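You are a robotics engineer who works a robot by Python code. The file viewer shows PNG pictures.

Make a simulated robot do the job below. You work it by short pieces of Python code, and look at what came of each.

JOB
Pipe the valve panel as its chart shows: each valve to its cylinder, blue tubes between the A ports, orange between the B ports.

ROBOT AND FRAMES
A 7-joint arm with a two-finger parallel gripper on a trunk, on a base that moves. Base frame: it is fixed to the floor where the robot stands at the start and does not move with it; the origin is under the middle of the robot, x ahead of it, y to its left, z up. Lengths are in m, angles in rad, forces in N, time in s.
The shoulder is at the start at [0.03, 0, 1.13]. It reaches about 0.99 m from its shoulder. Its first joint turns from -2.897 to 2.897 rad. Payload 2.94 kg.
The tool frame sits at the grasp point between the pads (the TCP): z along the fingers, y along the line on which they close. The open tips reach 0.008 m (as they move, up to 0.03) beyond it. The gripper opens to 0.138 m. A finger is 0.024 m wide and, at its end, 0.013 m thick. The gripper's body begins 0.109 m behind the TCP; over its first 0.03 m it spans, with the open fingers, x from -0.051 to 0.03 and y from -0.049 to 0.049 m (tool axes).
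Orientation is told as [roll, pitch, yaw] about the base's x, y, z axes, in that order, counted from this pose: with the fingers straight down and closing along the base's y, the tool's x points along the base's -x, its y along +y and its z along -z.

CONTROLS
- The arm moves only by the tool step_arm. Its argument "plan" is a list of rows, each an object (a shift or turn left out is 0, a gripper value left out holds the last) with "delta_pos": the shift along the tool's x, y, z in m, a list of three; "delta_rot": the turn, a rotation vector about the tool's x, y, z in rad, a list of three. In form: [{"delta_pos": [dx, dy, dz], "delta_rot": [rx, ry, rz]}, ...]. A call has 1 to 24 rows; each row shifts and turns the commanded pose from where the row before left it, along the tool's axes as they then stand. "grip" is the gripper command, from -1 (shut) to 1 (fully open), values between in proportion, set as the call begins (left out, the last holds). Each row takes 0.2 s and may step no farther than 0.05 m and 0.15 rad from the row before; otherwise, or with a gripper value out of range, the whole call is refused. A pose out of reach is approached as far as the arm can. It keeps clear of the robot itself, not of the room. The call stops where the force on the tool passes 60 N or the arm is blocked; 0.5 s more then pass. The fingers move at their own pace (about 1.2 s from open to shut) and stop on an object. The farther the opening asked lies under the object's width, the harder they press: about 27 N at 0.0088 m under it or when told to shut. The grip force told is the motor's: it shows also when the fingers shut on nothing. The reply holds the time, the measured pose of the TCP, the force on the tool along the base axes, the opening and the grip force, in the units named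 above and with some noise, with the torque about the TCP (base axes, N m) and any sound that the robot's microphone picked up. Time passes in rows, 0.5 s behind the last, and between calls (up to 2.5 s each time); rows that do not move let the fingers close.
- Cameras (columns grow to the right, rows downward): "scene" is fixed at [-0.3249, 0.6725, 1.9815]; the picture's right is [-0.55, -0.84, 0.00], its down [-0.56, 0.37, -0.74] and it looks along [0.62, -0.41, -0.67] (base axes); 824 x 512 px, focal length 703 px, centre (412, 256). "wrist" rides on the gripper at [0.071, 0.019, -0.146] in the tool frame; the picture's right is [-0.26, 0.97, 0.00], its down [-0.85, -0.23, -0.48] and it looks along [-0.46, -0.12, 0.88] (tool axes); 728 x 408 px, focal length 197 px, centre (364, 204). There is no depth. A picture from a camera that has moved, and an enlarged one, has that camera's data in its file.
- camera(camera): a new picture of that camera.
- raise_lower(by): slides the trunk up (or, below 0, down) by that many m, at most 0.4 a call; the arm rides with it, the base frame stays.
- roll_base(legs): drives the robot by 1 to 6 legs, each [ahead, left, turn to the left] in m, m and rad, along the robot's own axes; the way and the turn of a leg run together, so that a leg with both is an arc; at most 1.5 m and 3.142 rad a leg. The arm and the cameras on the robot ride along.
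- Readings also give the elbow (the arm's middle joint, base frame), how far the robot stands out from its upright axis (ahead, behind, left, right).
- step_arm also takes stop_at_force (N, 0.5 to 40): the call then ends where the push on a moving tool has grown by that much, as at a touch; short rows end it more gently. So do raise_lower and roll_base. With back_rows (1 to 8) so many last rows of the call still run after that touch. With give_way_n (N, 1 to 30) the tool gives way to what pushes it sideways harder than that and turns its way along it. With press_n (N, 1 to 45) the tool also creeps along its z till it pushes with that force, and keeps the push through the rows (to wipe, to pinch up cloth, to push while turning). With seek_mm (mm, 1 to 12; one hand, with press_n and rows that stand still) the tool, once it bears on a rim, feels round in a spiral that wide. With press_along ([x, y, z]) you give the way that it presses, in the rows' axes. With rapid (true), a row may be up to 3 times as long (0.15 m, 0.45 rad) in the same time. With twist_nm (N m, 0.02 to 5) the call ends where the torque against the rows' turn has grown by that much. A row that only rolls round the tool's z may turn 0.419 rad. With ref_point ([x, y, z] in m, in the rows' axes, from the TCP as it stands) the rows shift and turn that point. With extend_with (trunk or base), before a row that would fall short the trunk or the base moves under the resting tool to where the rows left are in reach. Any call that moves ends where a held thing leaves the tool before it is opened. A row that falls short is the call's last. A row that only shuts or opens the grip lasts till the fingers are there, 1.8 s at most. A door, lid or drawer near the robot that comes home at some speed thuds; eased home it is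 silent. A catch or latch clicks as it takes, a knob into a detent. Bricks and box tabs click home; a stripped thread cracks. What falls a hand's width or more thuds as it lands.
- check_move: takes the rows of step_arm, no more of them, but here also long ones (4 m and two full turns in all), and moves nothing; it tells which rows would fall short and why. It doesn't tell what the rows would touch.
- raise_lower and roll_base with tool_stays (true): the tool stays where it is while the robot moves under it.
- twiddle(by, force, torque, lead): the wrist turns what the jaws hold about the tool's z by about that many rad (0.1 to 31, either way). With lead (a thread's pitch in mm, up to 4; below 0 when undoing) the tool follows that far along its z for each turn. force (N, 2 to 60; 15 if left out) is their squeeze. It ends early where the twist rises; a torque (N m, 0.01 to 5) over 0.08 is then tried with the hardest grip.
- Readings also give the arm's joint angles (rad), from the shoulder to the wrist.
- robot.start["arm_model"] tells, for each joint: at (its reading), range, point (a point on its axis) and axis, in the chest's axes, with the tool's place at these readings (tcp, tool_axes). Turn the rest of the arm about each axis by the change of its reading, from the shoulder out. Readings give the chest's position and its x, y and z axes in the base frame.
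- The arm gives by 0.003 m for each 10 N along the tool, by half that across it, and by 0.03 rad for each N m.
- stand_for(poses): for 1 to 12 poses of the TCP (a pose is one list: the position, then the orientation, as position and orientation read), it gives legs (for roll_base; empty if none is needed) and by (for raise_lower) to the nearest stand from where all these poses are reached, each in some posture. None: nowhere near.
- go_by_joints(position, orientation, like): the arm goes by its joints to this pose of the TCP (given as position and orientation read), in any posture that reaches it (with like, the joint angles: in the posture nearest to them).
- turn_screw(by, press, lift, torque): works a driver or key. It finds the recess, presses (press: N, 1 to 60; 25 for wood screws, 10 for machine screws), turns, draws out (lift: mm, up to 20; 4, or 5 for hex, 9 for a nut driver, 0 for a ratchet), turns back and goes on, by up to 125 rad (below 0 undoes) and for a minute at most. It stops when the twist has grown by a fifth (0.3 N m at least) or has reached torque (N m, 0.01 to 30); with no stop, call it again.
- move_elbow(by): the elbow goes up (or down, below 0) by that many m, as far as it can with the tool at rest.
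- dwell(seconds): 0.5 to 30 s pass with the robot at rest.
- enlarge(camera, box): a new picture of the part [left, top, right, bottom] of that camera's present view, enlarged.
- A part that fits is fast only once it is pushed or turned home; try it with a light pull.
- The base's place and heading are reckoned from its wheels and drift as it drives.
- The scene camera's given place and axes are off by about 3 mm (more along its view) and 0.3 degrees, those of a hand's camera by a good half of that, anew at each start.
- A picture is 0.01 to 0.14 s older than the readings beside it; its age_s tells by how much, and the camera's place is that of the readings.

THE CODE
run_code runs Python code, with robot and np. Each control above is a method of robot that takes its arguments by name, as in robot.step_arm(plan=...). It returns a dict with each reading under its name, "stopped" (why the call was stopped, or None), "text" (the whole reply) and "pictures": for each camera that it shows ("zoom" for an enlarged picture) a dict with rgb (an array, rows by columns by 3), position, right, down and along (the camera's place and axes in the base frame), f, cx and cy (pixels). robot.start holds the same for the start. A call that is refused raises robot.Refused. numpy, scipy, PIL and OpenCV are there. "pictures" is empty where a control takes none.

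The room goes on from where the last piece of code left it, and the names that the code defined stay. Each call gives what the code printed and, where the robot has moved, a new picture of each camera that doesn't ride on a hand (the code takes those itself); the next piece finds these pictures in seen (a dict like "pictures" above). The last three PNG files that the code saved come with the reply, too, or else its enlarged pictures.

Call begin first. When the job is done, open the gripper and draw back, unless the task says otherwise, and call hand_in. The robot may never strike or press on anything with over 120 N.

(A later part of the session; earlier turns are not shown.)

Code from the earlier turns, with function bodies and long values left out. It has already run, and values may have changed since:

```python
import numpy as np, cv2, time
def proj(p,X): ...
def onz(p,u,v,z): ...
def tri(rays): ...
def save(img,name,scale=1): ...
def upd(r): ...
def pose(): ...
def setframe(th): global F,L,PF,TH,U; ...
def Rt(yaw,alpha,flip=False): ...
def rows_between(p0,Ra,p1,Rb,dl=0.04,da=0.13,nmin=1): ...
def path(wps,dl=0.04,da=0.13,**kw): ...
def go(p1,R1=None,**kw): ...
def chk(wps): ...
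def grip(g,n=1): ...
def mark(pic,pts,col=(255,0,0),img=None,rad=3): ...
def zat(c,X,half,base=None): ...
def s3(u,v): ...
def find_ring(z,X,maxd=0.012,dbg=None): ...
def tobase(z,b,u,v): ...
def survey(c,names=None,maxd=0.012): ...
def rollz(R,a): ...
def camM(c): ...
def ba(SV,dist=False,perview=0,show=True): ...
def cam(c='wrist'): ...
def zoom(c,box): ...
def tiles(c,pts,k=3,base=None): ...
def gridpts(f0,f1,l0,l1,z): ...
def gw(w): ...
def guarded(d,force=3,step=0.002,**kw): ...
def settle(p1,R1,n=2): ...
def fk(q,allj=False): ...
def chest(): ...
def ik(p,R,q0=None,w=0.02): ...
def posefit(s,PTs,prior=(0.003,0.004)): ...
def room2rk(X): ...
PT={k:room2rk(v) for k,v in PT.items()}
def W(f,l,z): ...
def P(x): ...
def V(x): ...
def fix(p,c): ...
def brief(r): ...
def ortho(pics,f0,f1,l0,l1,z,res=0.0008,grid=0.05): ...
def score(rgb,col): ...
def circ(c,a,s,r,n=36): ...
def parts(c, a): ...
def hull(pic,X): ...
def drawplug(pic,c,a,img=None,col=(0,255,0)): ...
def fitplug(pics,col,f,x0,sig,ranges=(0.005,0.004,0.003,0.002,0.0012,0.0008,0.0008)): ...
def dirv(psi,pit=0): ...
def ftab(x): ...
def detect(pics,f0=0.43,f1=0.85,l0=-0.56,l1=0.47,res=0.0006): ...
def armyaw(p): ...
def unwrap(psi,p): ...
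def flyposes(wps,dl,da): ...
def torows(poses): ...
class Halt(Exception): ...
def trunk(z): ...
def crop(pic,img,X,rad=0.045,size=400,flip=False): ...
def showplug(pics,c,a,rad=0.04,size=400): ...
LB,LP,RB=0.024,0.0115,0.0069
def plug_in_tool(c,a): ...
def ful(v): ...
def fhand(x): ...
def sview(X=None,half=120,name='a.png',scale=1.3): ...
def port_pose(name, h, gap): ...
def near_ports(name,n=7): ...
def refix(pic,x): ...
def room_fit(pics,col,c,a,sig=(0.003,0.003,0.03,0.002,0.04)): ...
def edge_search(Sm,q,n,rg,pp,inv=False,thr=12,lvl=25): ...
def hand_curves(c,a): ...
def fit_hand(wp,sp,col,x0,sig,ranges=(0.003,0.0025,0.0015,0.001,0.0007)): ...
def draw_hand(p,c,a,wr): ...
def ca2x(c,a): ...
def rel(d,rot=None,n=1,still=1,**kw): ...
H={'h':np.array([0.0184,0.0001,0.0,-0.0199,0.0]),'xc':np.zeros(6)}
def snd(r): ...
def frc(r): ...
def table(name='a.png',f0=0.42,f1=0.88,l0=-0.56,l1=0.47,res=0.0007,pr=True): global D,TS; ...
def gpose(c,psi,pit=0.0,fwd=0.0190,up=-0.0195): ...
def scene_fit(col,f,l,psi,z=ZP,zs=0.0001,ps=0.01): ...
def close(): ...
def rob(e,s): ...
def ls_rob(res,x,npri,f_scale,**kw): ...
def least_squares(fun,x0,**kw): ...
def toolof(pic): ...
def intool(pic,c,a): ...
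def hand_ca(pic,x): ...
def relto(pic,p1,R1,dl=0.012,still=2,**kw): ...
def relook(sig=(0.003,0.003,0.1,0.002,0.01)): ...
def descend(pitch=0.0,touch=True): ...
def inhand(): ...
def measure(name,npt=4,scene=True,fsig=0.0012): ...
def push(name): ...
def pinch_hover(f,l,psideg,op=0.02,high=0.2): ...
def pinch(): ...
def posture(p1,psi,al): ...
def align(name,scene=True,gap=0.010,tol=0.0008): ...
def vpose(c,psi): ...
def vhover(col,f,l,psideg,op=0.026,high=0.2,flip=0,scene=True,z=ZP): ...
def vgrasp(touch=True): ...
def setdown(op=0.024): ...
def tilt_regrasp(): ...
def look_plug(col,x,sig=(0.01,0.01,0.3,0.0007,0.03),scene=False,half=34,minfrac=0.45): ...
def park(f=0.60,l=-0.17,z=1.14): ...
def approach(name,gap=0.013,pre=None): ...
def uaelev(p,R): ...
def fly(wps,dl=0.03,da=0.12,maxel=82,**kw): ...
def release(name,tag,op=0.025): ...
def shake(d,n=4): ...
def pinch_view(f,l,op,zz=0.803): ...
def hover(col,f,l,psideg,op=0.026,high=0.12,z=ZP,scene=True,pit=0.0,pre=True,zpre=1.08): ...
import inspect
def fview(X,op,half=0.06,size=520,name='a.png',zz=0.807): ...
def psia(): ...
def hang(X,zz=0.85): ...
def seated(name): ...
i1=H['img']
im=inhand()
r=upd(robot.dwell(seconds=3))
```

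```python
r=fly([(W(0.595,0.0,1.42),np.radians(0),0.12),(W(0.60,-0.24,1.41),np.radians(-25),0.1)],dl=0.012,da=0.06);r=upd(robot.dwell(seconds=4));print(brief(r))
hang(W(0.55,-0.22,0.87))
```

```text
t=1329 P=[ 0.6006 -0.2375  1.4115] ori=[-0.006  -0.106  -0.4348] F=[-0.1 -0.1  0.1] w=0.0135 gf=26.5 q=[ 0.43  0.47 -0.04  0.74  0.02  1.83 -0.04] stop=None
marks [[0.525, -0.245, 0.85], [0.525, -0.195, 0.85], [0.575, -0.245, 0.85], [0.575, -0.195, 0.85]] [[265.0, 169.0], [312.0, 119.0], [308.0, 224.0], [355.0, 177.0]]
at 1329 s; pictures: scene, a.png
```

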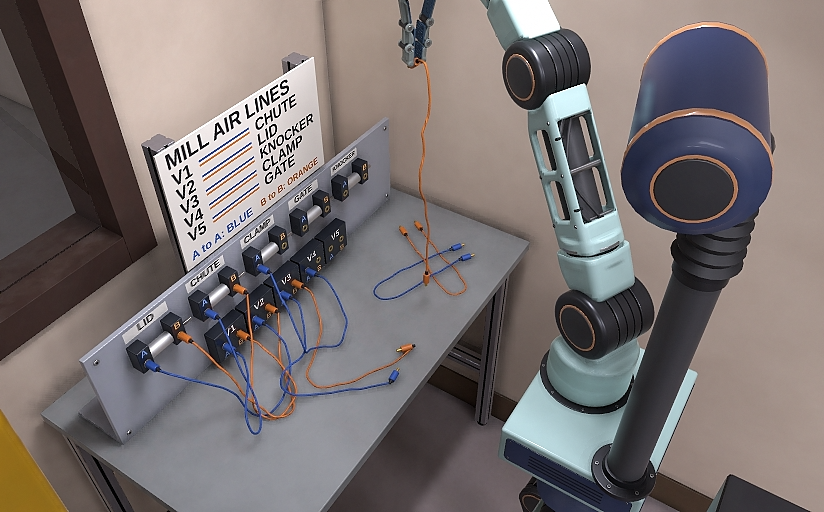

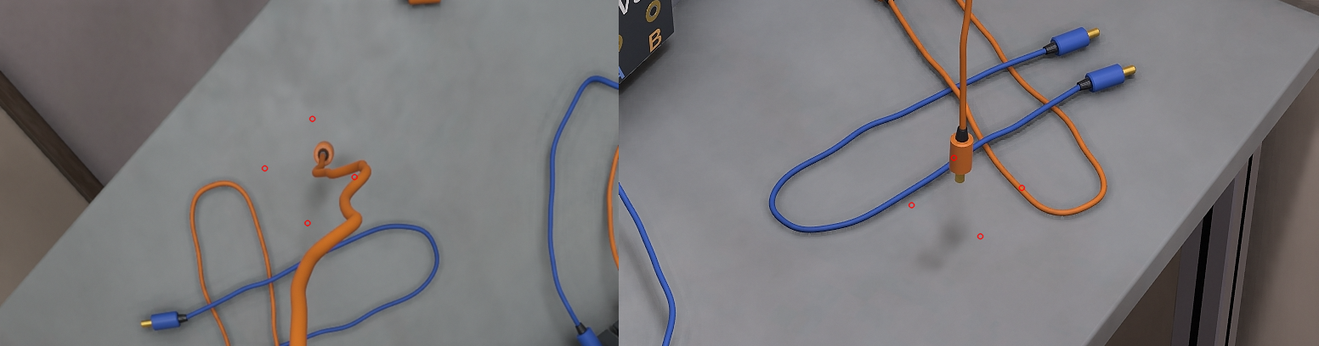

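```python
r=fly([(W(0.595,-0.28,1.365),np.radians(-25),0.1)],dl=0.006);r=upd(robot.dwell(seconds=2.5))
r=fly([(W(0.595,-0.265,1.345),np.radians(-25),0.1),(W(0.595,-0.21,1.328),np.radians(-25),0.1),(W(0.60,-0.14,1.30),np.radians(-30),0.1),(W(0.615,-0.05,1.235),np.radians(-30),0.15),(W(0.64,-0.02,1.16),np.radians(-25),0.3)],dl=0.01);print(brief(r))
r=upd(robot.raise_lower(by=float(1.0-chest()[0][2]),tool_stays=True))
r=fly([(W(0.68,-0.055,1.09),0,0.6)],dl=0.012)
approach('CLAMPB');align('CLAMPB')
save(H['img'],'a.png',0.9)
```

```text
t=1344 P=[ 0.6366 -0.021   1.1593] ori=[ 0.     -0.3    -0.4368] F=[-0.3 -0.3 -0.5] w=0.0135 gf=26.7 q=[ 0.02  0.25  0.06  1.82 -0.21  0.81  0.6 ] stop=None
t=1354 P=[ 0.7596 -0.0592  0.9972] ori=[ 0.003  -0.788  -0.0058] F=[-0.6  0.4  0.2] w=0.0135 gf=27.0 q=[ 0.26  0.28  0.15  1.83  0.21  0.25 -0.31] stop=None
CLAMPB rings 4 0.03 camoff [-0.1  0.1  0.5] {'front': 22, 'rel': 28, 'pin': 28} tip-port mm [-13.2   0.5   0.1] yaw/pitch 0.016 0.017 in hand [ 19.    0.7 -19.6]
at 1354 s; pictures: scene, a.png
```

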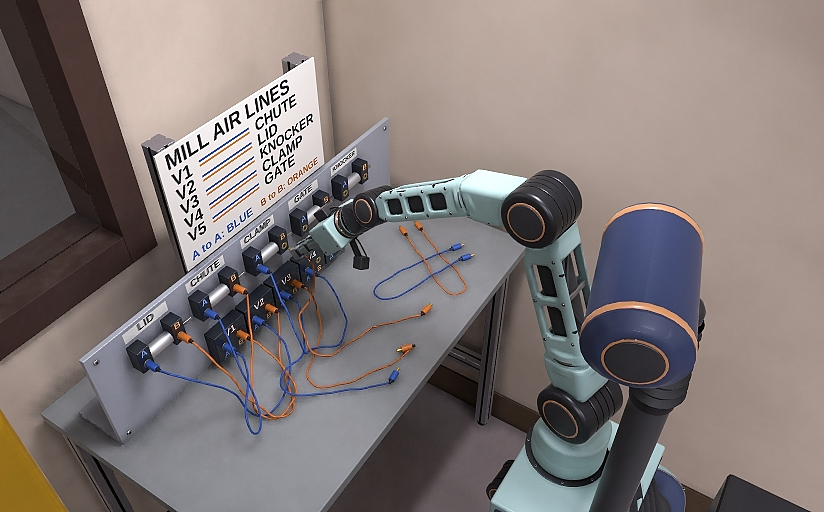

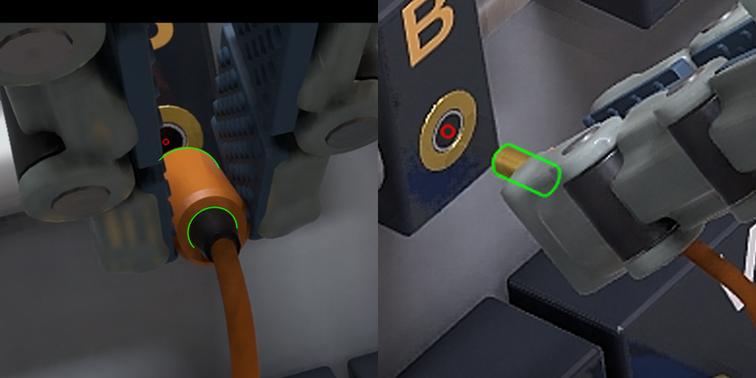

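```python
rel(PF@np.array([0,-0.0003,0.0002]),still=1)
push('CLAMPB');save(seated('CLAMPB'),'b.png',0.6)
release('CLAMPB','O3');park();table(l0=-0.50,l1=0.30)
```

```text
768:[0, 0, 0] 772:[0, 0, 0] 772:[-1, -1, 0] 774:[-3, -1, -1] 776:[-3, -2, -1] 776:[-5, -1, -2] 777:[-7, -1, 0] 778:[-9, 0, 0] 782:[-9, 0, 0] 782:[-9, 0, 0]* 782:[-14, 0, 1] 782:[-17, -1, 0] snap True cmd depth 20
pull 783:[-2, -3, -1] 783:[2, -3, -1] 783:[4, -1, -1] w 0.0128
released [-0.  -0.5  0.3]
posture t=1376 P=[ 0.6005 -0.1696  1.1406] ori=[-0.004  -0.356   0.0002] F=[ 0.4 -0.1 -0.3] w=0.0252 gf=0.1 q=[ 0.39  0.11 -0.02  1.46  0.15  1.26 -0.44] stop=None
b 0.590 -0.426 -120; b 0.552 -0.406 -124; b 0.500 -0.006 -83; o 0.844 0.081 -8; o 0.844 -0.014 -16; o 0.844 -0.108 -6; o 0.740 -0.407 -31; o 0.717 -0.446 -29; o 0.542 -0.204 -94; o 0.518 -0.082 52
at 1376 s; pictures: scene, b.png, a.png
```

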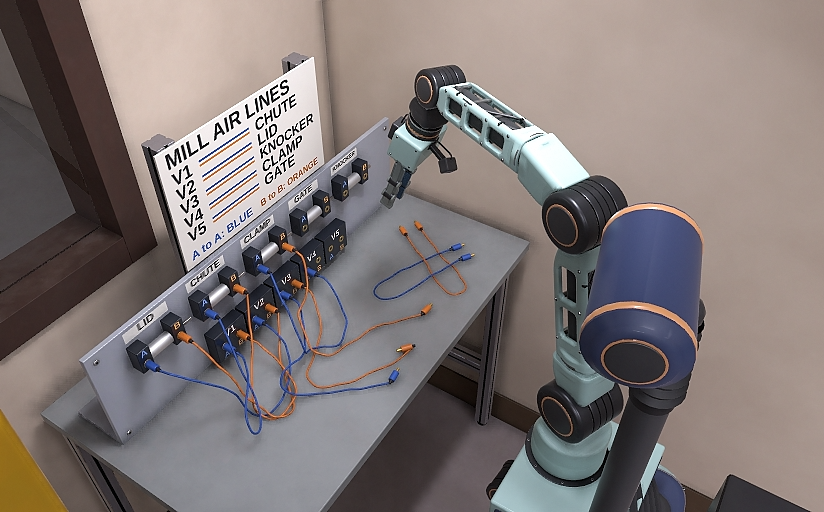

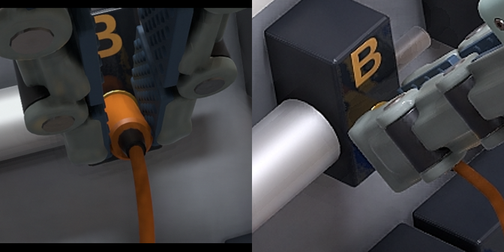

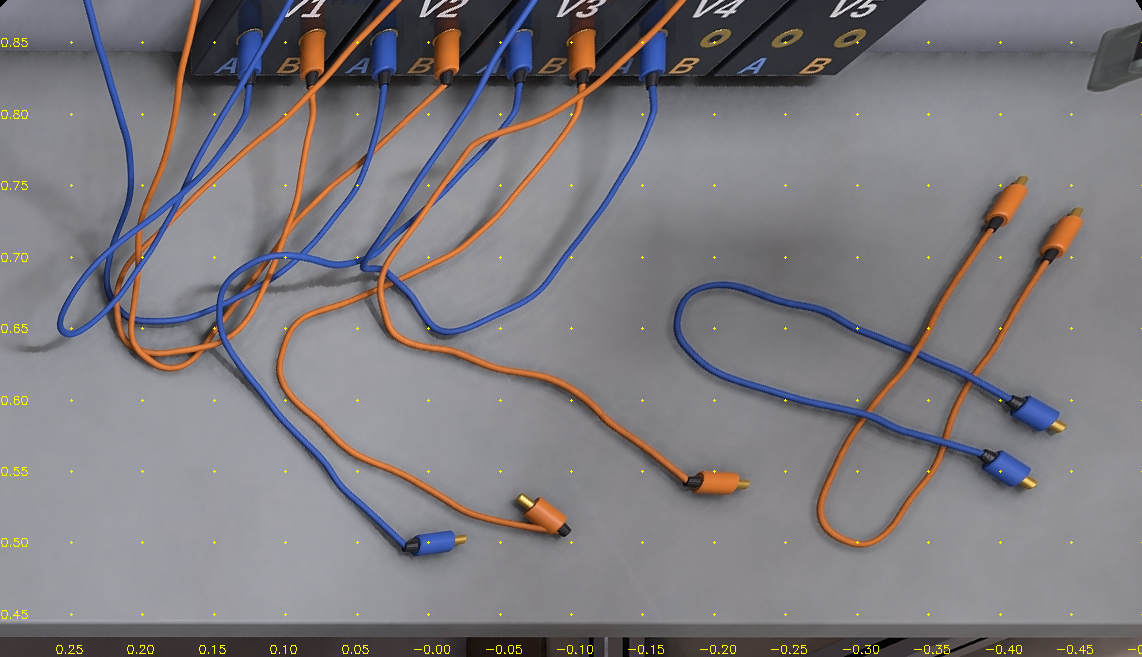

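```python
trunk(1.04)
hover('o',0.542,-0.204,-94)
i1=H['img']
descend()
save(np.hstack([i1[:,:420],H['img'][:,:840]]),'a.png',0.85)
```

```text
scene plug [ 0.5421 -0.2003  0.8068] psi -92.6 pitch -0.6 err 0.06 frac 1.00
t=1382 P=[ 0.5427 -0.1808  0.8712] ori=[-0.004  -0.782  -1.6158] F=[-0.7 -0.7  0.6] w=0.0252 gf=0.1 q=[-0.21  0.53 -0.22  2.03 -0.92  0.9   2.33] stop=None
plug [ 0.5411 -0.1964  0.8095] psi -93.3 pitch -0.9 err 0.04 frac 0.93
plug [ 0.5419 -0.1965  0.8101] psi -93.4 pitch -0.8 err 0.03 frac 0.94
plug [ 0.5425 -0.1952  0.8096] psi -93.4 pitch -0.7 err 0.01 frac 0.86
touch in tool [ 19.9  -0.1 -19.5] [ 1.     0.002 -0.014]
at 1387 s; pictures: scene, a.png
```

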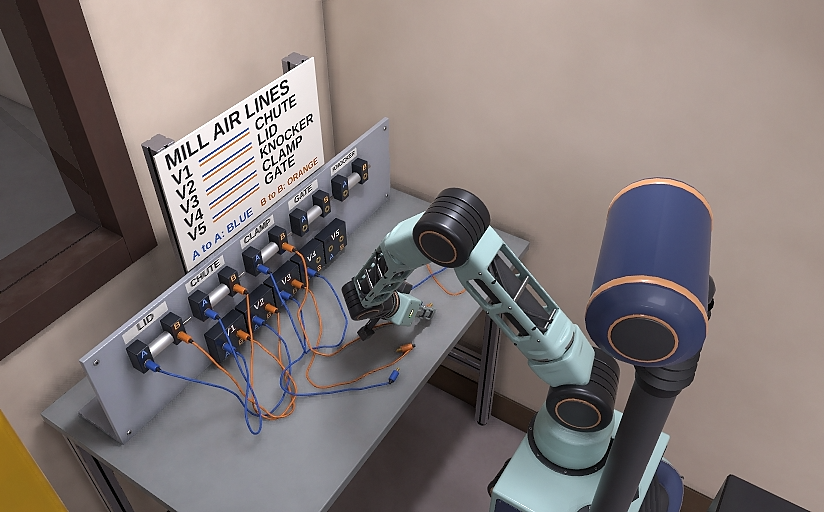

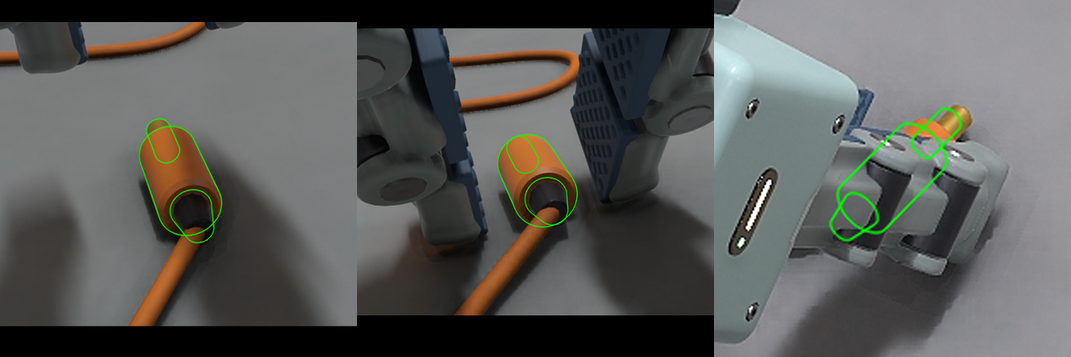

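```python
close()
r=rel(U*0.06,n=4,still=2)
im=inhand()
r=fly([(W(0.60,-0.20,0.97),np.radians(-60),0.5),(W(0.68,-0.17,0.98),0,0.55)],dl=0.015);print(brief(r))
r=upd(robot.raise_lower(by=float(0.94-chest()[0][2]),tool_stays=True))
approach('V4B');align('V4B')
save(np.hstack([im,H['img']]),'a.png',0.85)
```

```text
closed w=0.0133 gf=26.7 F=[-0.2 -0.2  0.1]
in hand [ 20.    0.8 -19. ] [ 0.998  0.005 -0.07 ] {'front': 22, 'rel': 11, 'pin': 0}
t=1394 P=[ 0.6823 -0.1713  0.9796] ori=[ 0.     -0.559  -0.0058] F=[-0.7  0.2  0.6] w=0.0129 gf=27.2 q=[ 0.76  0.33  0.46  1.84  0.1   0.48 -0.44] stop=None
t=1400 P=[ 0.7575 -0.1581  0.8777] ori=[-0.001  -0.784   0.0052] F=[ 0.2 -0.4 -0.1] w=0.0129 gf=26.4 q=[ 0.76  0.46  0.53  1.82  0.18  0.18 -0.54] stop=None
V4B rings 1 0.00 camoff [0.1 0.2 0.1] {'front': 23, 'rel': 30, 'pin': 31} tip-port mm [-14.2   2.3   0.5] yaw/pitch 0.003 0.018 in hand [ 20.6   0.5 -20.2]
V4B rings 1 0.00 camoff [ 0.1  0.3 -0.3] {'front': 23, 'rel': 28, 'pin': 30} tip-port mm [-8.9 -0.8  0.7] yaw/pitch 0.000 0.023 in hand [ 21.1   0.4 -20.3]
V4B rings 1 0.01 camoff [-0.1  0.5 -1.2] {'front': 23, 'rel': 28, 'pin': 30} tip-port mm [-9.6  0.2  0. ] yaw/pitch 0.003 0.017 in hand [ 20.2   0.5 -20. ]
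at 1401 s; pictures: scene, a.png
```

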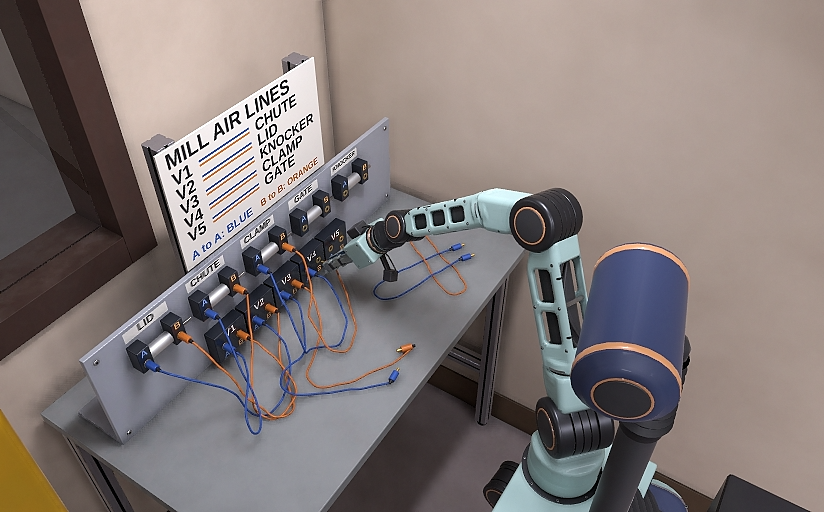

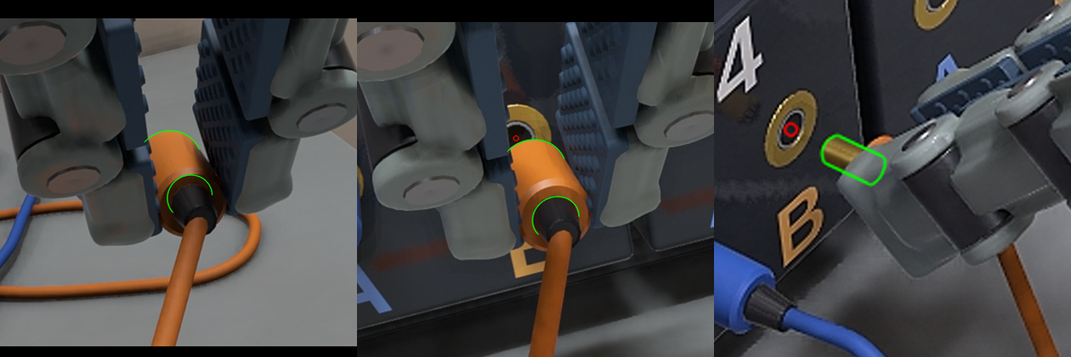

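```python
rel(PF@np.array([0,0,0.0003]),still=1)
push('V4B');save(seated('V4B'),'b.png',0.6)
release('V4B','O3');park();table(l0=-0.56,l1=0.20)
```

```text
769:[0, 0, 0] 771:[0, 0, 0] 773:[-1, 1, 0] 774:[-3, 1, 0] 776:[-5, 2, 1] 777:[-7, 2, 1] 776:[-8, 1, 1] 779:[-10, 1, 2] 780:[-9, 1, 1]* 782:[-12, 1, 1] 782:[-15, 1, 2] snap True cmd depth 18
pull 781:[-1, 1, 1] 782:[2, 1, 2] 782:[4, 2, 1] w 0.0129
released [0.  0.3 0.2]
posture t=1424 P=[ 0.6003 -0.1694  1.1398] ori=[ 0.001  -0.353  -0.0028] F=[-0.3  0.   0.6] w=0.0253 gf=0.1 q=[ 0.47  0.15  0.07  1.22  0.13  1.45 -0.4 ] stop=None
b 0.590 -0.426 -120; b 0.552 -0.406 -123; b 0.500 -0.006 -83; o 0.844 0.081 -5; o 0.844 -0.014 -16; o 0.844 -0.108 -24; o 0.843 -0.202 -20; o 0.739 -0.407 -30; o 0.717 -0.446 -30; o 0.518 -0.082 52
at 1423 s; pictures: scene, b.png, a.png
```

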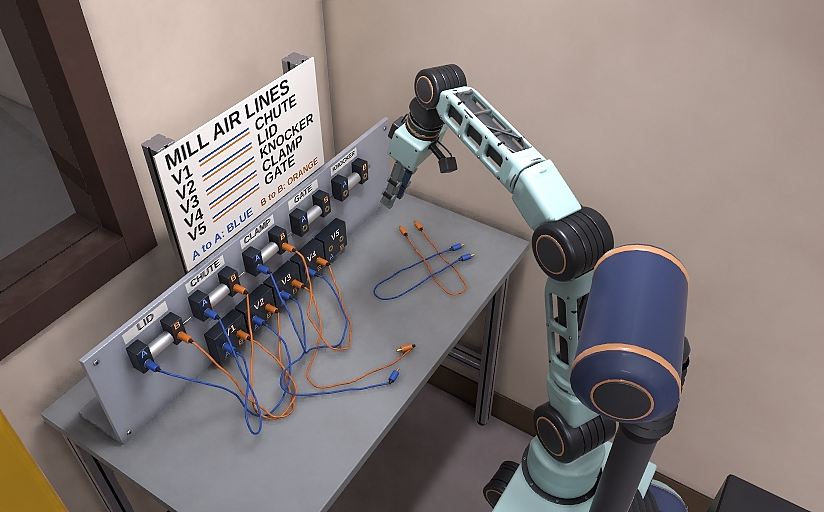

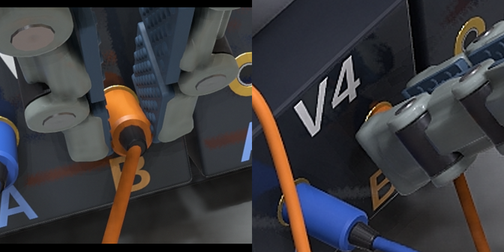

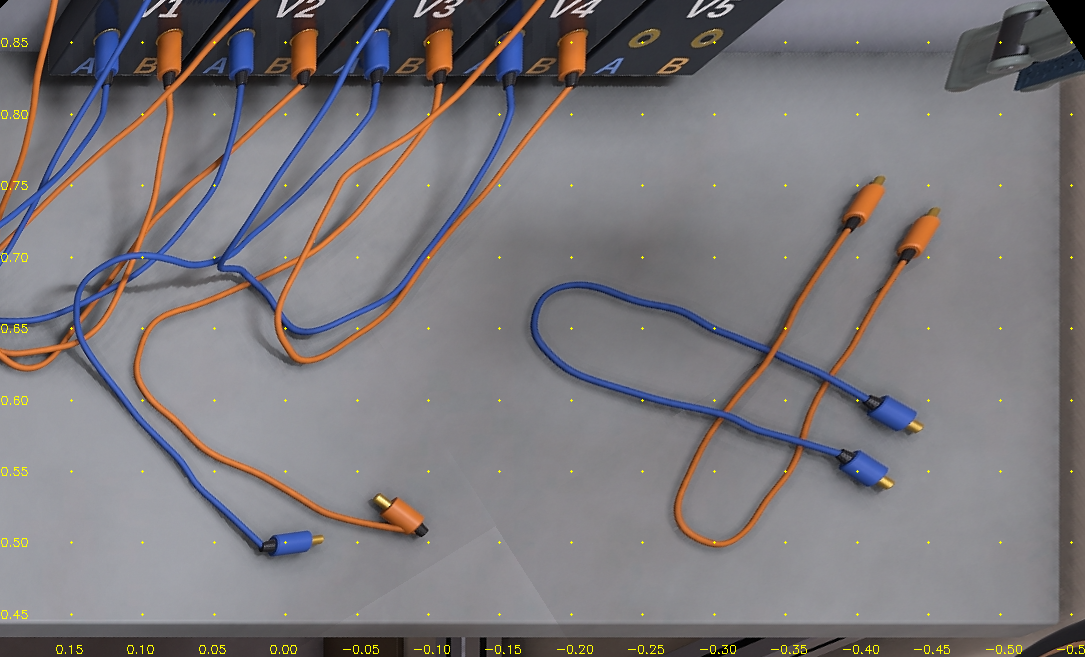

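```python
trunk(1.04)
hover('b',0.552,-0.406,-123)
i1=H['img']
descend()
save(np.hstack([i1[:,:420],H['img'][:,:840]]),'a.png',0.85)
```

```text
scene plug [ 0.5524 -0.4041  0.8068] psi -121.6 pitch -0.5 err 0.11 frac 0.93
t=1432 P=[ 0.5614 -0.3891  0.8702] ori=[ 0.001  -0.787  -2.1268] F=[-0.  -0.8 -0.4] w=0.0253 gf=0.0 q=[ 0.09  0.9  -0.48  1.39 -0.46  1.07  1.96] stop=None
plug [ 0.5511 -0.4035  0.8086] psi -122.6 pitch -0.6 err 0.06 frac 0.87
plug [ 0.5498 -0.4042  0.808 ] psi -123.6 pitch -0.5 err 0.05 frac 0.52
plug [ 0.5506 -0.4024  0.8089] psi -122.9 pitch -0.4 err 0.04 frac 0.70
touch in tool [ 18.9   0.8 -21. ] [ 1.     0.014 -0.006]
at 1437 s; pictures: scene, a.png
```

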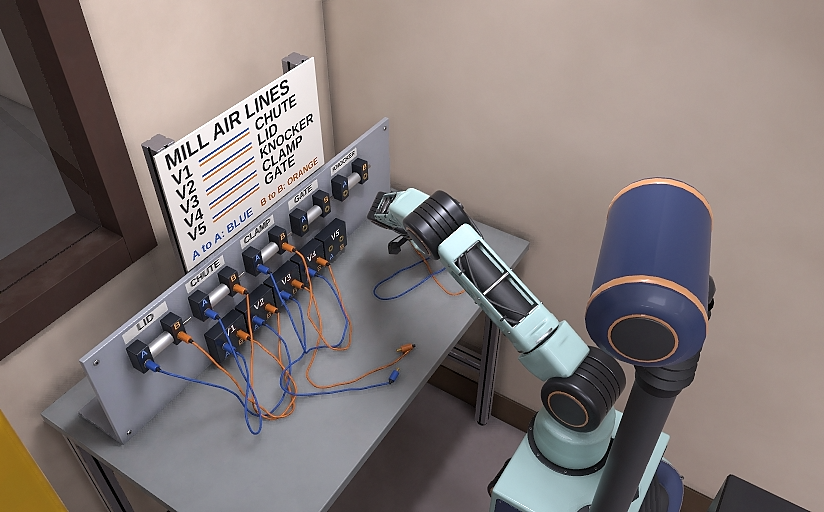

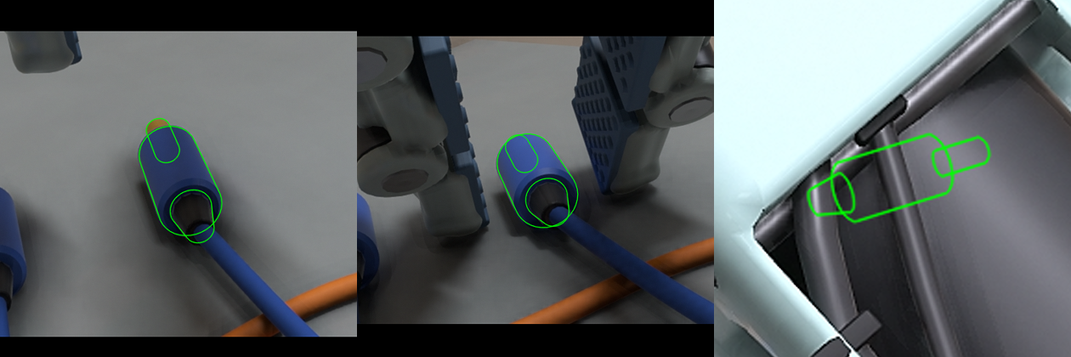

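```python
a=ftab(H['x'])[1];rel(U*0.001,still=0);rel(-a*0.0017,still=0);rel(-U*0.001,still=2)
ct,at=relook();print(np.round(ct*1e3,1))
close()
r=rel(U*0.06,n=4,still=2)
im=inhand();save(im,'b.png',0.6)
r=fly([(W(0.57,-0.30,1.03),np.radians(-90),0.45),(W(0.61,-0.17,1.12),np.radians(-40),0.25)],dl=0.015);print(brief(r))
z=sview(W(0.64,-0.25,0.9),110,'a.png',1.1)
```

```text
plug [ 0.5512 -0.403   0.8098] psi -122.9 pitch -0.4 err 0.01 frac 0.62
[ 21.   -0.3 -20.7]
closed w=0.0133 gf=27.0 F=[ 0.1  0.2 -0.1]
in hand [ 21.    0.3 -21. ] [1.    0.013 0.011] {'front': 18, 'rel': 22, 'pin': 0}
t=1447 P=[ 0.6119 -0.1679  1.119 ] ori=[ 0.002  -0.251  -0.7018] F=[ 0.1  0.1 -0.1] w=0.0130 gf=26.8 q=[ 0.17  0.2  -0.13  1.48 -0.08  1.24  0.43] stop=None
at 1447 s; pictures: scene, b.png, a.png
```

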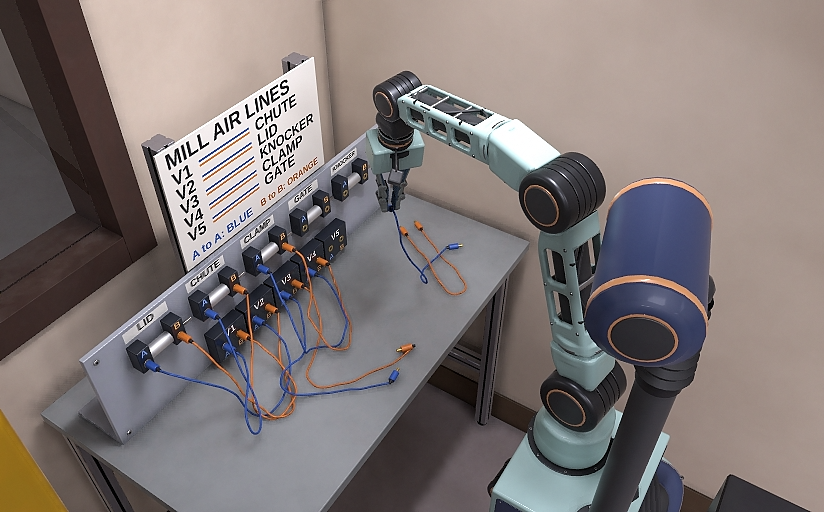

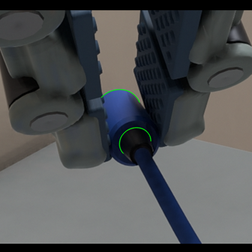

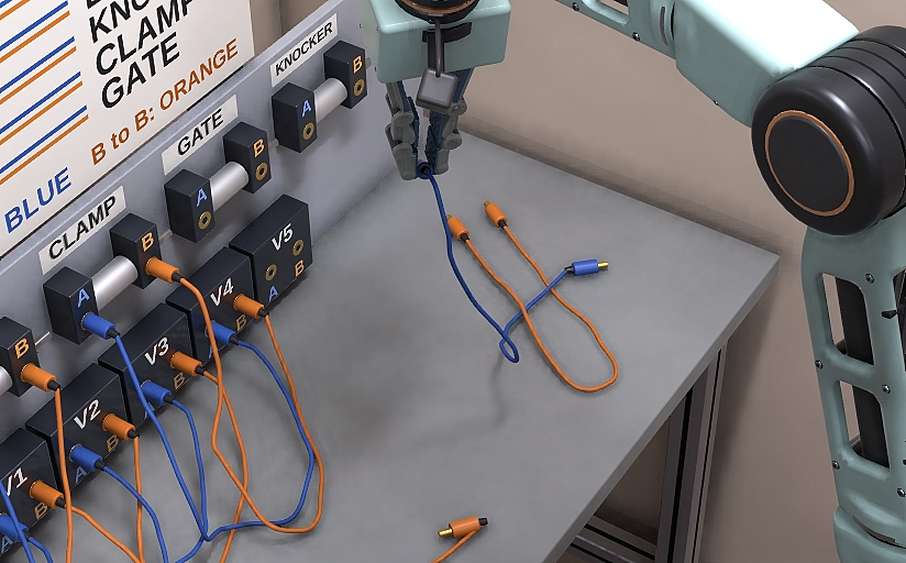

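```python
r=fly([(W(0.65,-0.15,1.04),np.radians(-25),0.4),(W(0.69,-0.205,0.98),0,0.55)],dl=0.012);print(brief(r))
r=upd(robot.raise_lower(by=float(0.94-chest()[0][2]),tool_stays=True))
H['h'][0]=0.0195
approach('V5A');align('V5A')
save(H['img'],'a.png',0.9);z=sview(W(0.64,-0.22,0.85),90,'b.png',1.0)
```

```text
t=1450 P=[ 0.6885 -0.2045  0.9799] ori=[-0.007  -0.549   0.0092] F=[ 0.3  0.2 -0.4] w=0.0130 gf=26.5 q=[ 0.55  0.36  0.14  1.77  0.34  0.54 -0.7 ] stop=None
t=1457 P=[ 0.7573 -0.2087  0.8794] ori=[-0.005  -0.782   0.0072] F=[-0.8 -0.2 -0.1] w=0.0130 gf=27.3 q=[ 0.7   0.48  0.34  1.74  0.62  0.28 -1.  ] stop=None
V5A rings 0 -1.00 camoff [0. 0. 0.] {'front': 8, 'rel': 30, 'pin': 20} tip-port mm [-14.8   0.   -0.2] yaw/pitch -0.015 0.029 in hand [ 19.2   0.1 -20.1]
Traceback (most recent call last):
  File "code158", line 4, in <module>
    approach('V5A');align('V5A')
                    ~~~~~^^^^^^^
  File "code47", line 6, in align
    if cnt['front']<12:raise Halt('poor fit')
                       ^^^^^^^^^^^^^^^^^^^^^^
Halt: poor fit
at 1457 s; pictures: scene, 2296_zoom.png, 2297_zoom.png, 2298_zoom.png
```

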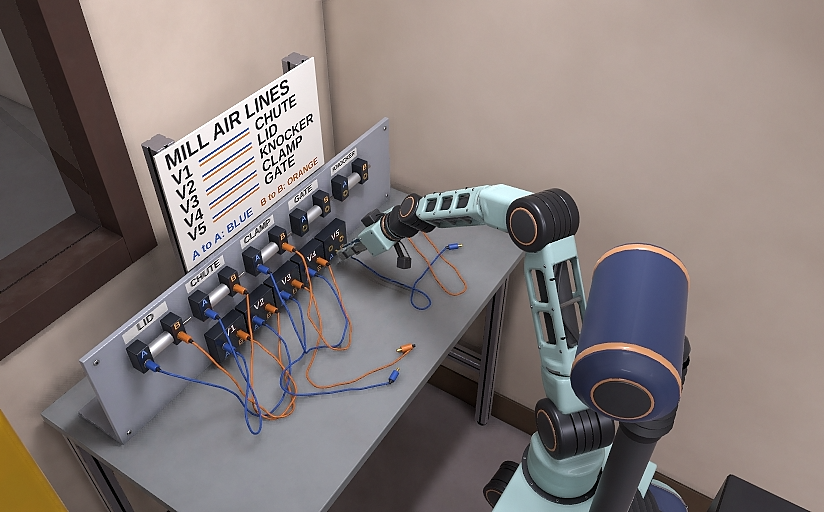

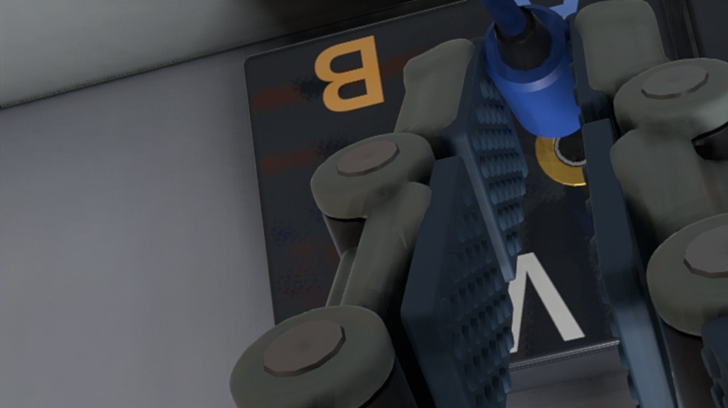

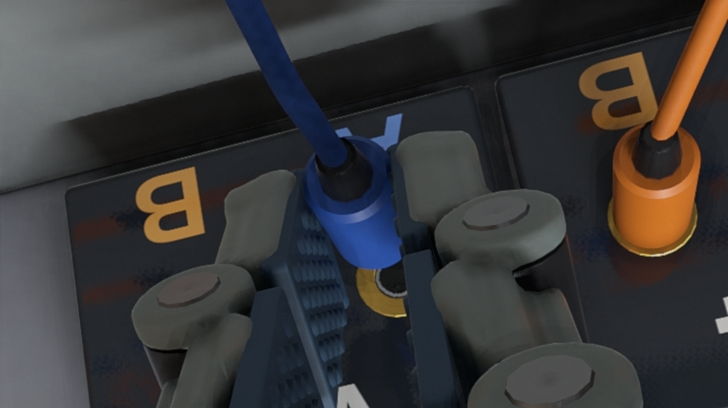

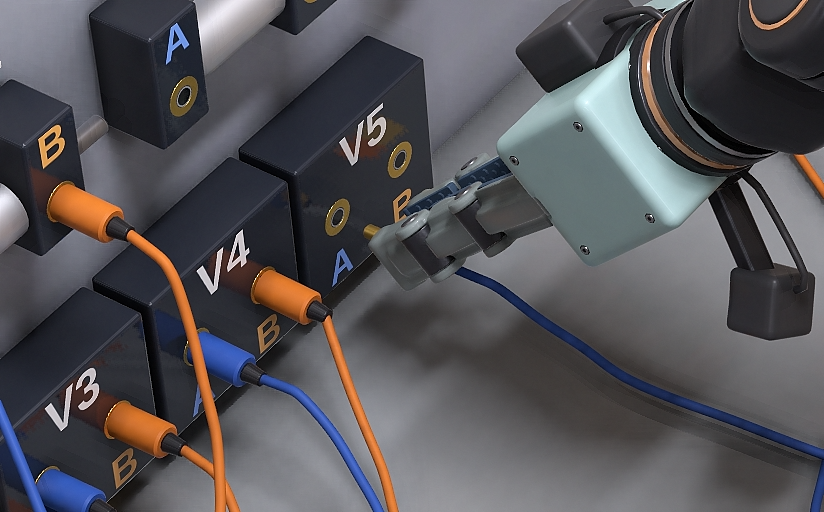

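```python
import re
src=inspect.getsource(fit_hand);print([n for n in set(re.findall(r'([a-zA-Z_]\w*)\(',src)) if n in globals()])
save(H['img'],'a.png',0.9)
```

```text
['fit_hand', 'edge_search', 'score', 'ftab', 'parts', 'least_squares', 'hull', 'proj', 'hand_curves']
at 1457 s; pictures: a.png
```

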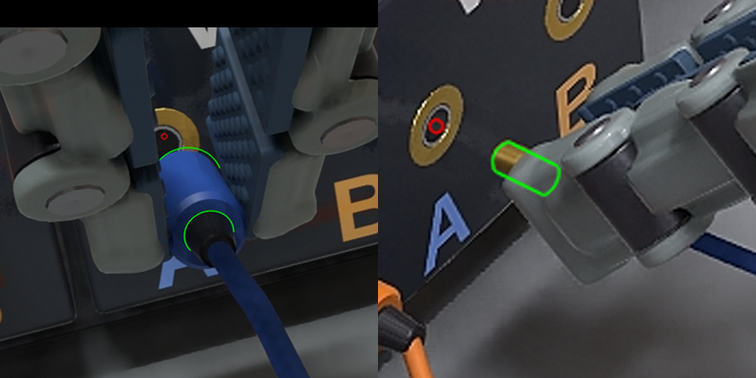

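```python
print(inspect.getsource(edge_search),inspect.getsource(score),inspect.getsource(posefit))
def ringarc(wp,name,R0=None,freeR=False,dbg=False):
    S=score(wp['rgb'],'y');X0=PT[name];LLv=PF@np.array([0,1.0,0]);th=np.radians(np.arange(-30,211,4))
    R0=R0 or 0.0078;x=np.array([0,0,0,R0]);pp=wp['f']/((X0-wp['position'])@wp['along'])
    circ=lambda x:np.array([X0+PF@x[:3]+x[3]*(-np.cos(t)*LLv+np.sin(t)*U) for t in th])
    for rg in (0.003,0.002,0.001):
        uv=proj(wp,circ(x));cen=proj(wp,X0+PF@x[:3]);tg=np.gradient(uv,axis=0);M=[]
        for i in range(len(th)):
            n=np.array([tg[i,1],-tg[i,0]]);n/=np.linalg.norm(n);n=n if n@(uv[i]-cen)>0 else -n
            q=edge_search(S,uv[i],n,rg,pp,thr=12,lvl=20)
            if q is not None:M.append((i,n,q))
        if len(M)<8:return None
        sig=np.array([0.001,0.003,0.003,0.002 if freeR else 1e-5]);x0=np.array([0,0,0,R0])
        def res(x):
            uv=proj(wp,circ(x));return np.concatenate([[(uv[i]-q)@n/pp/0.0003 for i,n,q in M],(x-x0)/sig])
        s=least_squares(res,x,x_scale=sig,loss='cauchy',f_scale=max(0.7,rg/0.0012));x=s.x
    e=np.abs(s.fun[:len(M)])*0.3;ok=[m for m,ee in zip(M,e) if ee<0.2]
    im=wp['rgb'].copy();cv2.polylines(im,[np.round((proj(wp,circ(x))-0.5)*16).astype(np.int32)],False,(255,0,255),1,cv2.LINE_AA,4)
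    span=np.degrees(th[ok[-1][0]]-th[ok[0][0]]) if ok else 0
    return x,len(ok),span,im
b=cam();wp=zat('wrist',PT['V5A'],30,b)
x,n,sp_,im=ringarc(wp,'V5A',freeR=True);print(np.round(x*1e3,2),n,sp_)
zs=zat('scene',PT['V5B'],43);print(find_ring(zs,PT['V5B']),find_ring(zs,PT['V5A']),proj(zs,PT['V5A']))
save(crop(wp,im,PT['V5A'],0.025,450,True),'a.png')
```

```text
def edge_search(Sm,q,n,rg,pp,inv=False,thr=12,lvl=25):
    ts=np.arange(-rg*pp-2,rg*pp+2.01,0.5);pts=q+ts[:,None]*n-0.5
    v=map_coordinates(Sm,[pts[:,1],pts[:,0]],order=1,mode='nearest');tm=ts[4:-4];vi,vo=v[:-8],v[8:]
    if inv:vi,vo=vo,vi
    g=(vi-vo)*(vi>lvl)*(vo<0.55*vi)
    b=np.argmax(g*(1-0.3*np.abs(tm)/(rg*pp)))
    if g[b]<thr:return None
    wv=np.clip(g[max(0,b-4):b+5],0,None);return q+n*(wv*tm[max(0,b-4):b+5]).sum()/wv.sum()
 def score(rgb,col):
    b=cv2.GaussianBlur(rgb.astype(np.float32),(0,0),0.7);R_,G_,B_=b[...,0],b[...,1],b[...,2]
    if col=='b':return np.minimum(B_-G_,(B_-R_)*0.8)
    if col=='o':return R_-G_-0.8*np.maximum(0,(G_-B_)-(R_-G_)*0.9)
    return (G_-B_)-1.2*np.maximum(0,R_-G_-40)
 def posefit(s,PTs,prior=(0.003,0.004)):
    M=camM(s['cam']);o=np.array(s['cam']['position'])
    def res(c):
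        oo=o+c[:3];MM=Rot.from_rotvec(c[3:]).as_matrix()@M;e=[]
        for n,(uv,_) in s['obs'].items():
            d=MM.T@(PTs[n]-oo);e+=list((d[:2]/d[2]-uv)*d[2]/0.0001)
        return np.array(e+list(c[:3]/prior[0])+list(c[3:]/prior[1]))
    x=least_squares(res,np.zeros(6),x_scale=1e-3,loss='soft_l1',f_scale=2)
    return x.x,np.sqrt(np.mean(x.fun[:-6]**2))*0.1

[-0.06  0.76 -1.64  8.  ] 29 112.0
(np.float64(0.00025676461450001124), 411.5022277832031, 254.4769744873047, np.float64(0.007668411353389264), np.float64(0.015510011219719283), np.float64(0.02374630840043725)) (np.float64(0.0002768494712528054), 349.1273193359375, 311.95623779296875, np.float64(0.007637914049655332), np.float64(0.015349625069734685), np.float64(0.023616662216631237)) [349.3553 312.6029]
at 1457 s; pictures: a.png
```

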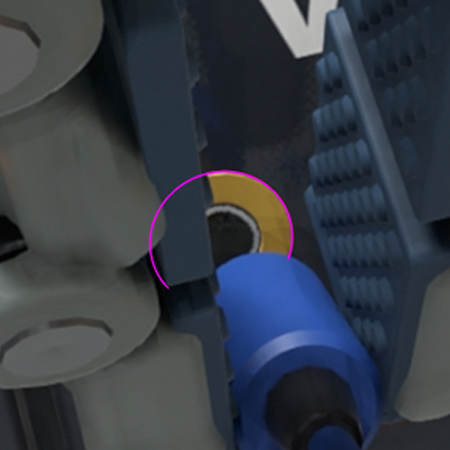

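```python
def measure(name,npt=4,scene=True,fsig=0.0012):
    col=H['col'];b=cam();c,a=hand_ca(b,H['h'])
    wp=zat('wrist',c,34,b);ra=ringarc(wp,name,R0=0.00785)
    if ra is None or ra[1]<10: raise Halt('ring not seen')
    xc=np.concatenate([-PF@ra[0][:3],np.zeros(3)]);wp=refix(wp,xc);c,a=hand_ca(wp,H['h']);sp=zat('scene',c,43)
    x,cnt=fit_hand(wp,sp if scene else None,col,ca2x(c,a),np.array([fsig,0.002,0.015,0.002,0.04]));c2,a2=ftab(x)
    ct,at=intool(wp,c2,a2);err=V(c2+a2*(LB/2+LP)-PT[name])
    print(name,'arc',ra[1],round(ra[2]),'camoff',np.round(V(xc[:3])*1e3,1),cnt,'tip-port mm',np.round(err*1e3,1),'yaw/pitch %.3f %.3f'%(x[2],x[4]),'in hand',np.round(ct*1e3,1))
    wp2=dict(wp);wp2['rgb']=ra[3]
    H['img']=np.hstack([crop(p,mark(p,[PT[name]],img=draw_hand(p,c2,a2,i==0)),c2+a2*0.008,0.035,420,i==0) for i,p in enumerate([wp2,sp])])
    H['last']=np.array([ct[0],ct[1],np.arcsin(at[1]),ct[2],np.arcsin(at[2])]);H['err']=err;H['cnt']=cnt
    return err,x,cnt
H['h'][3]=-0.0205
measure('V5A');i1=H['img'];measure('V5A',scene=False)
save(i1,'a.png')
```

```text
V5A arc 30 116 camoff [ 0.2 -0.6  1.4] {'front': 23, 'rel': 30, 'pin': 26} tip-port mm [-15.1   0.3   0.7] yaw/pitch 0.006 0.007 in hand [ 18.7   0.5 -20.2]
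V5A arc 30 116 camoff [ 0.2 -0.6  1.4] {'front': 23, 'rel': 30, 'pin': 0} tip-port mm [-14.1   0.2   0.4] yaw/pitch 0.008 0.010 in hand [ 19.7   0.4 -20.5]
at 1457 s; pictures: a.png
```

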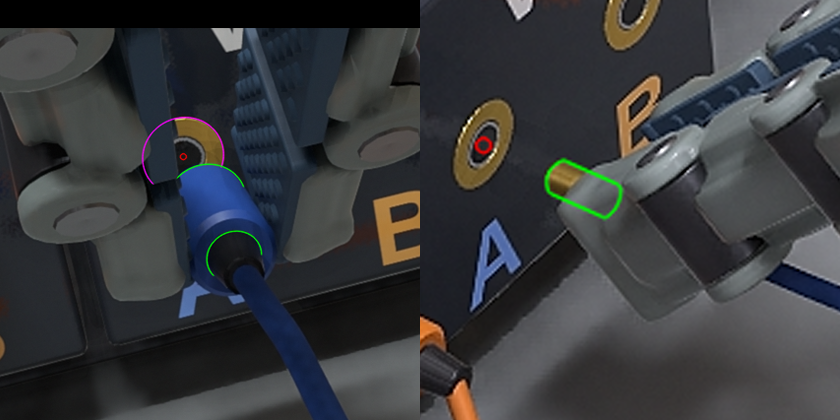

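```python
H['h'][0]=0.019
rel(PF@np.array([0.005,-0.0002,-0.0004]),still=2)
align('V5A');i1=H['img']
push('V5A');save(np.hstack([i1,seated('V5A')]),'b.png',0.75)
release('V5A','B5');park();table(l0=-0.56,l1=0.20)
```

```text
V5A arc 29 112 camoff [ 0.1 -0.1  0. ] {'front': 23, 'rel': 30, 'pin': 26} tip-port mm [-9.8  0.   0.2] yaw/pitch 0.006 0.006 in hand [ 17.9   0.6 -19.9]
771:[0, 0, 0] 773:[0, 0, 0] 775:[-2, 1, 0] 776:[-4, 1, -2] 778:[-5, 2, 0] 777:[-7, 1, 1] 779:[-10, 1, 2] 780:[-13, 1, 2] 783:[-9, 1, 2]* 784:[-13, 1, 2] 785:[-15, 1, 1] snap True cmd depth 18
pull 785:[-2, 0, -2] 785:[-1, 0, -3] 785:[1, 1, -3] 785:[5, 1, -3] w 0.013
released [-0.7  0.1  0. ]
posture t=1479 P=[ 0.5999 -0.1701  1.1401] ori=[ 0.     -0.356   0.0002] F=[ 0.1 -0.1  0.1] w=0.0252 gf=0.0 q=[ 0.46  0.14  0.06  1.23  0.13  1.44 -0.4 ] stop=None
b 0.598 -0.423 -135; b 0.500 -0.006 -83; o 0.844 0.081 -6; o 0.844 -0.014 -19; o 0.843 -0.202 -16; o 0.738 -0.407 -28; o 0.717 -0.446 -30; o 0.518 -0.082 52
at 1479 s; pictures: scene, b.png, a.png
```

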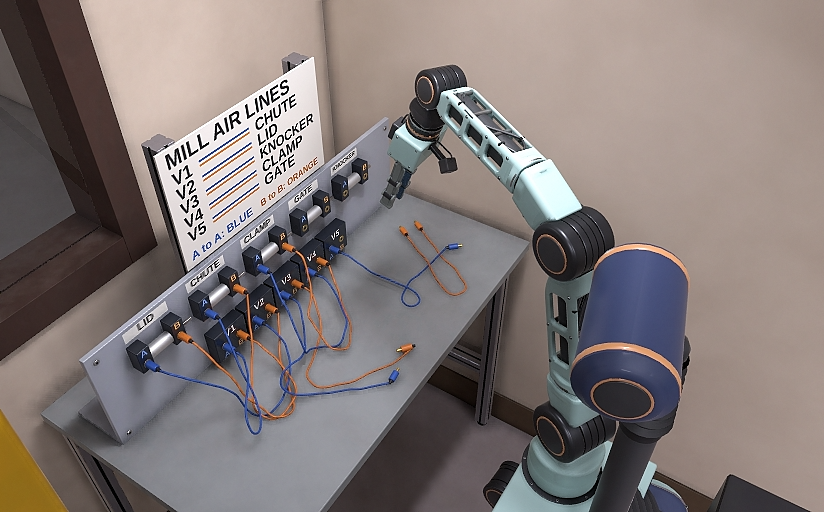

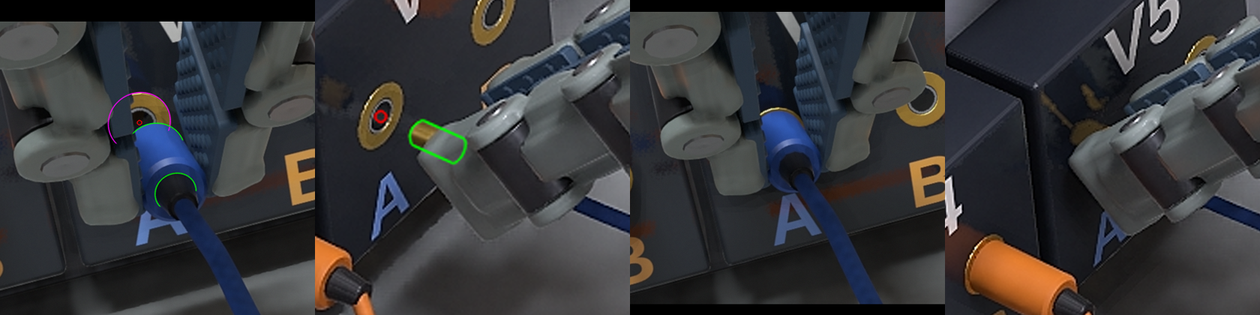

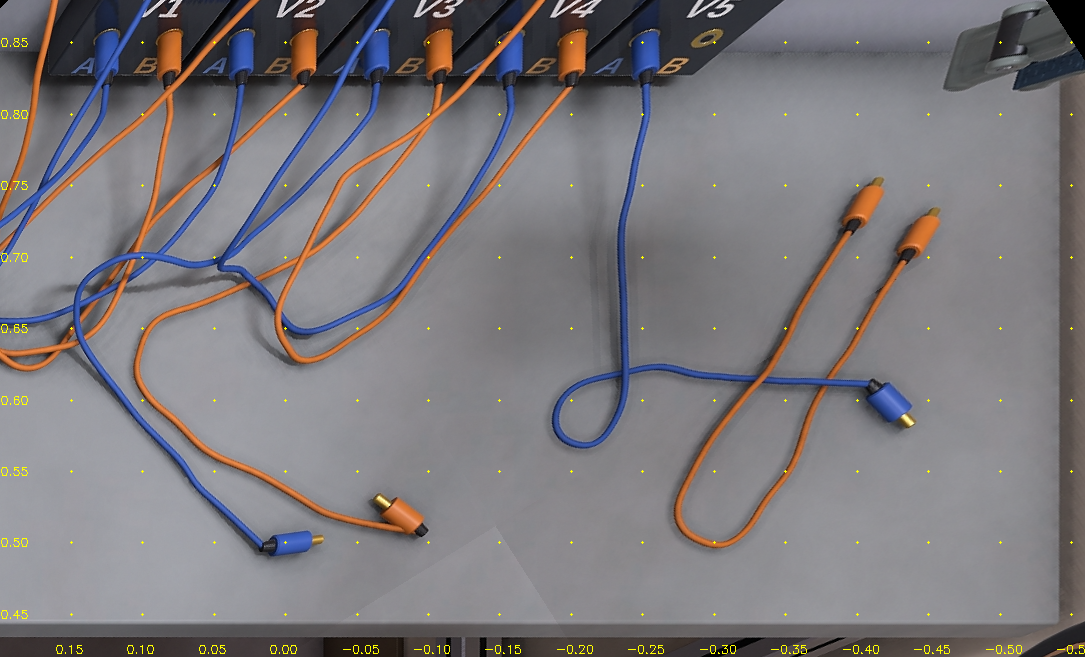

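```python
trunk(0.98)
hover('o',0.738,-0.407,-28)
i1=H['img']
descend()
save(np.hstack([i1[:,:420],H['img'][:,:840]]),'a.png',0.85)
```

```text
scene plug [ 0.7343 -0.4041  0.8068] psi -30.3 pitch -0.6 err 0.07 frac 0.99
t=1485 P=[ 0.7186 -0.3964  0.873 ] ori=[-0.006  -0.789  -0.5258] F=[-0.2 -0.5  0.7] w=0.0252 gf=0.0 q=[ 0.64  0.6   0.05  1.64  0.2   0.12 -0.27] stop=None
plug [ 0.731  -0.3997  0.8097] psi -29.9 pitch -1.0 err 0.05 frac 0.97
plug [ 0.7307 -0.3993  0.81  ] psi -30.0 pitch -1.1 err 0.02 frac 0.94
plug [ 0.7302 -0.3989  0.8103] psi -30.1 pitch -0.9 err 0.03 frac 0.94
touch in tool [ 18.4   1.3 -19.2] [ 1.    -0.001 -0.024]
plug [ 0.7307 -0.3986  0.811 ] psi -30.1 pitch -0.8 err 0.02 frac 0.90
adjusted [ 19.8   0.7 -19.3] [ 1.    -0.002 -0.023]
at 1491 s; pictures: scene, a.png
```

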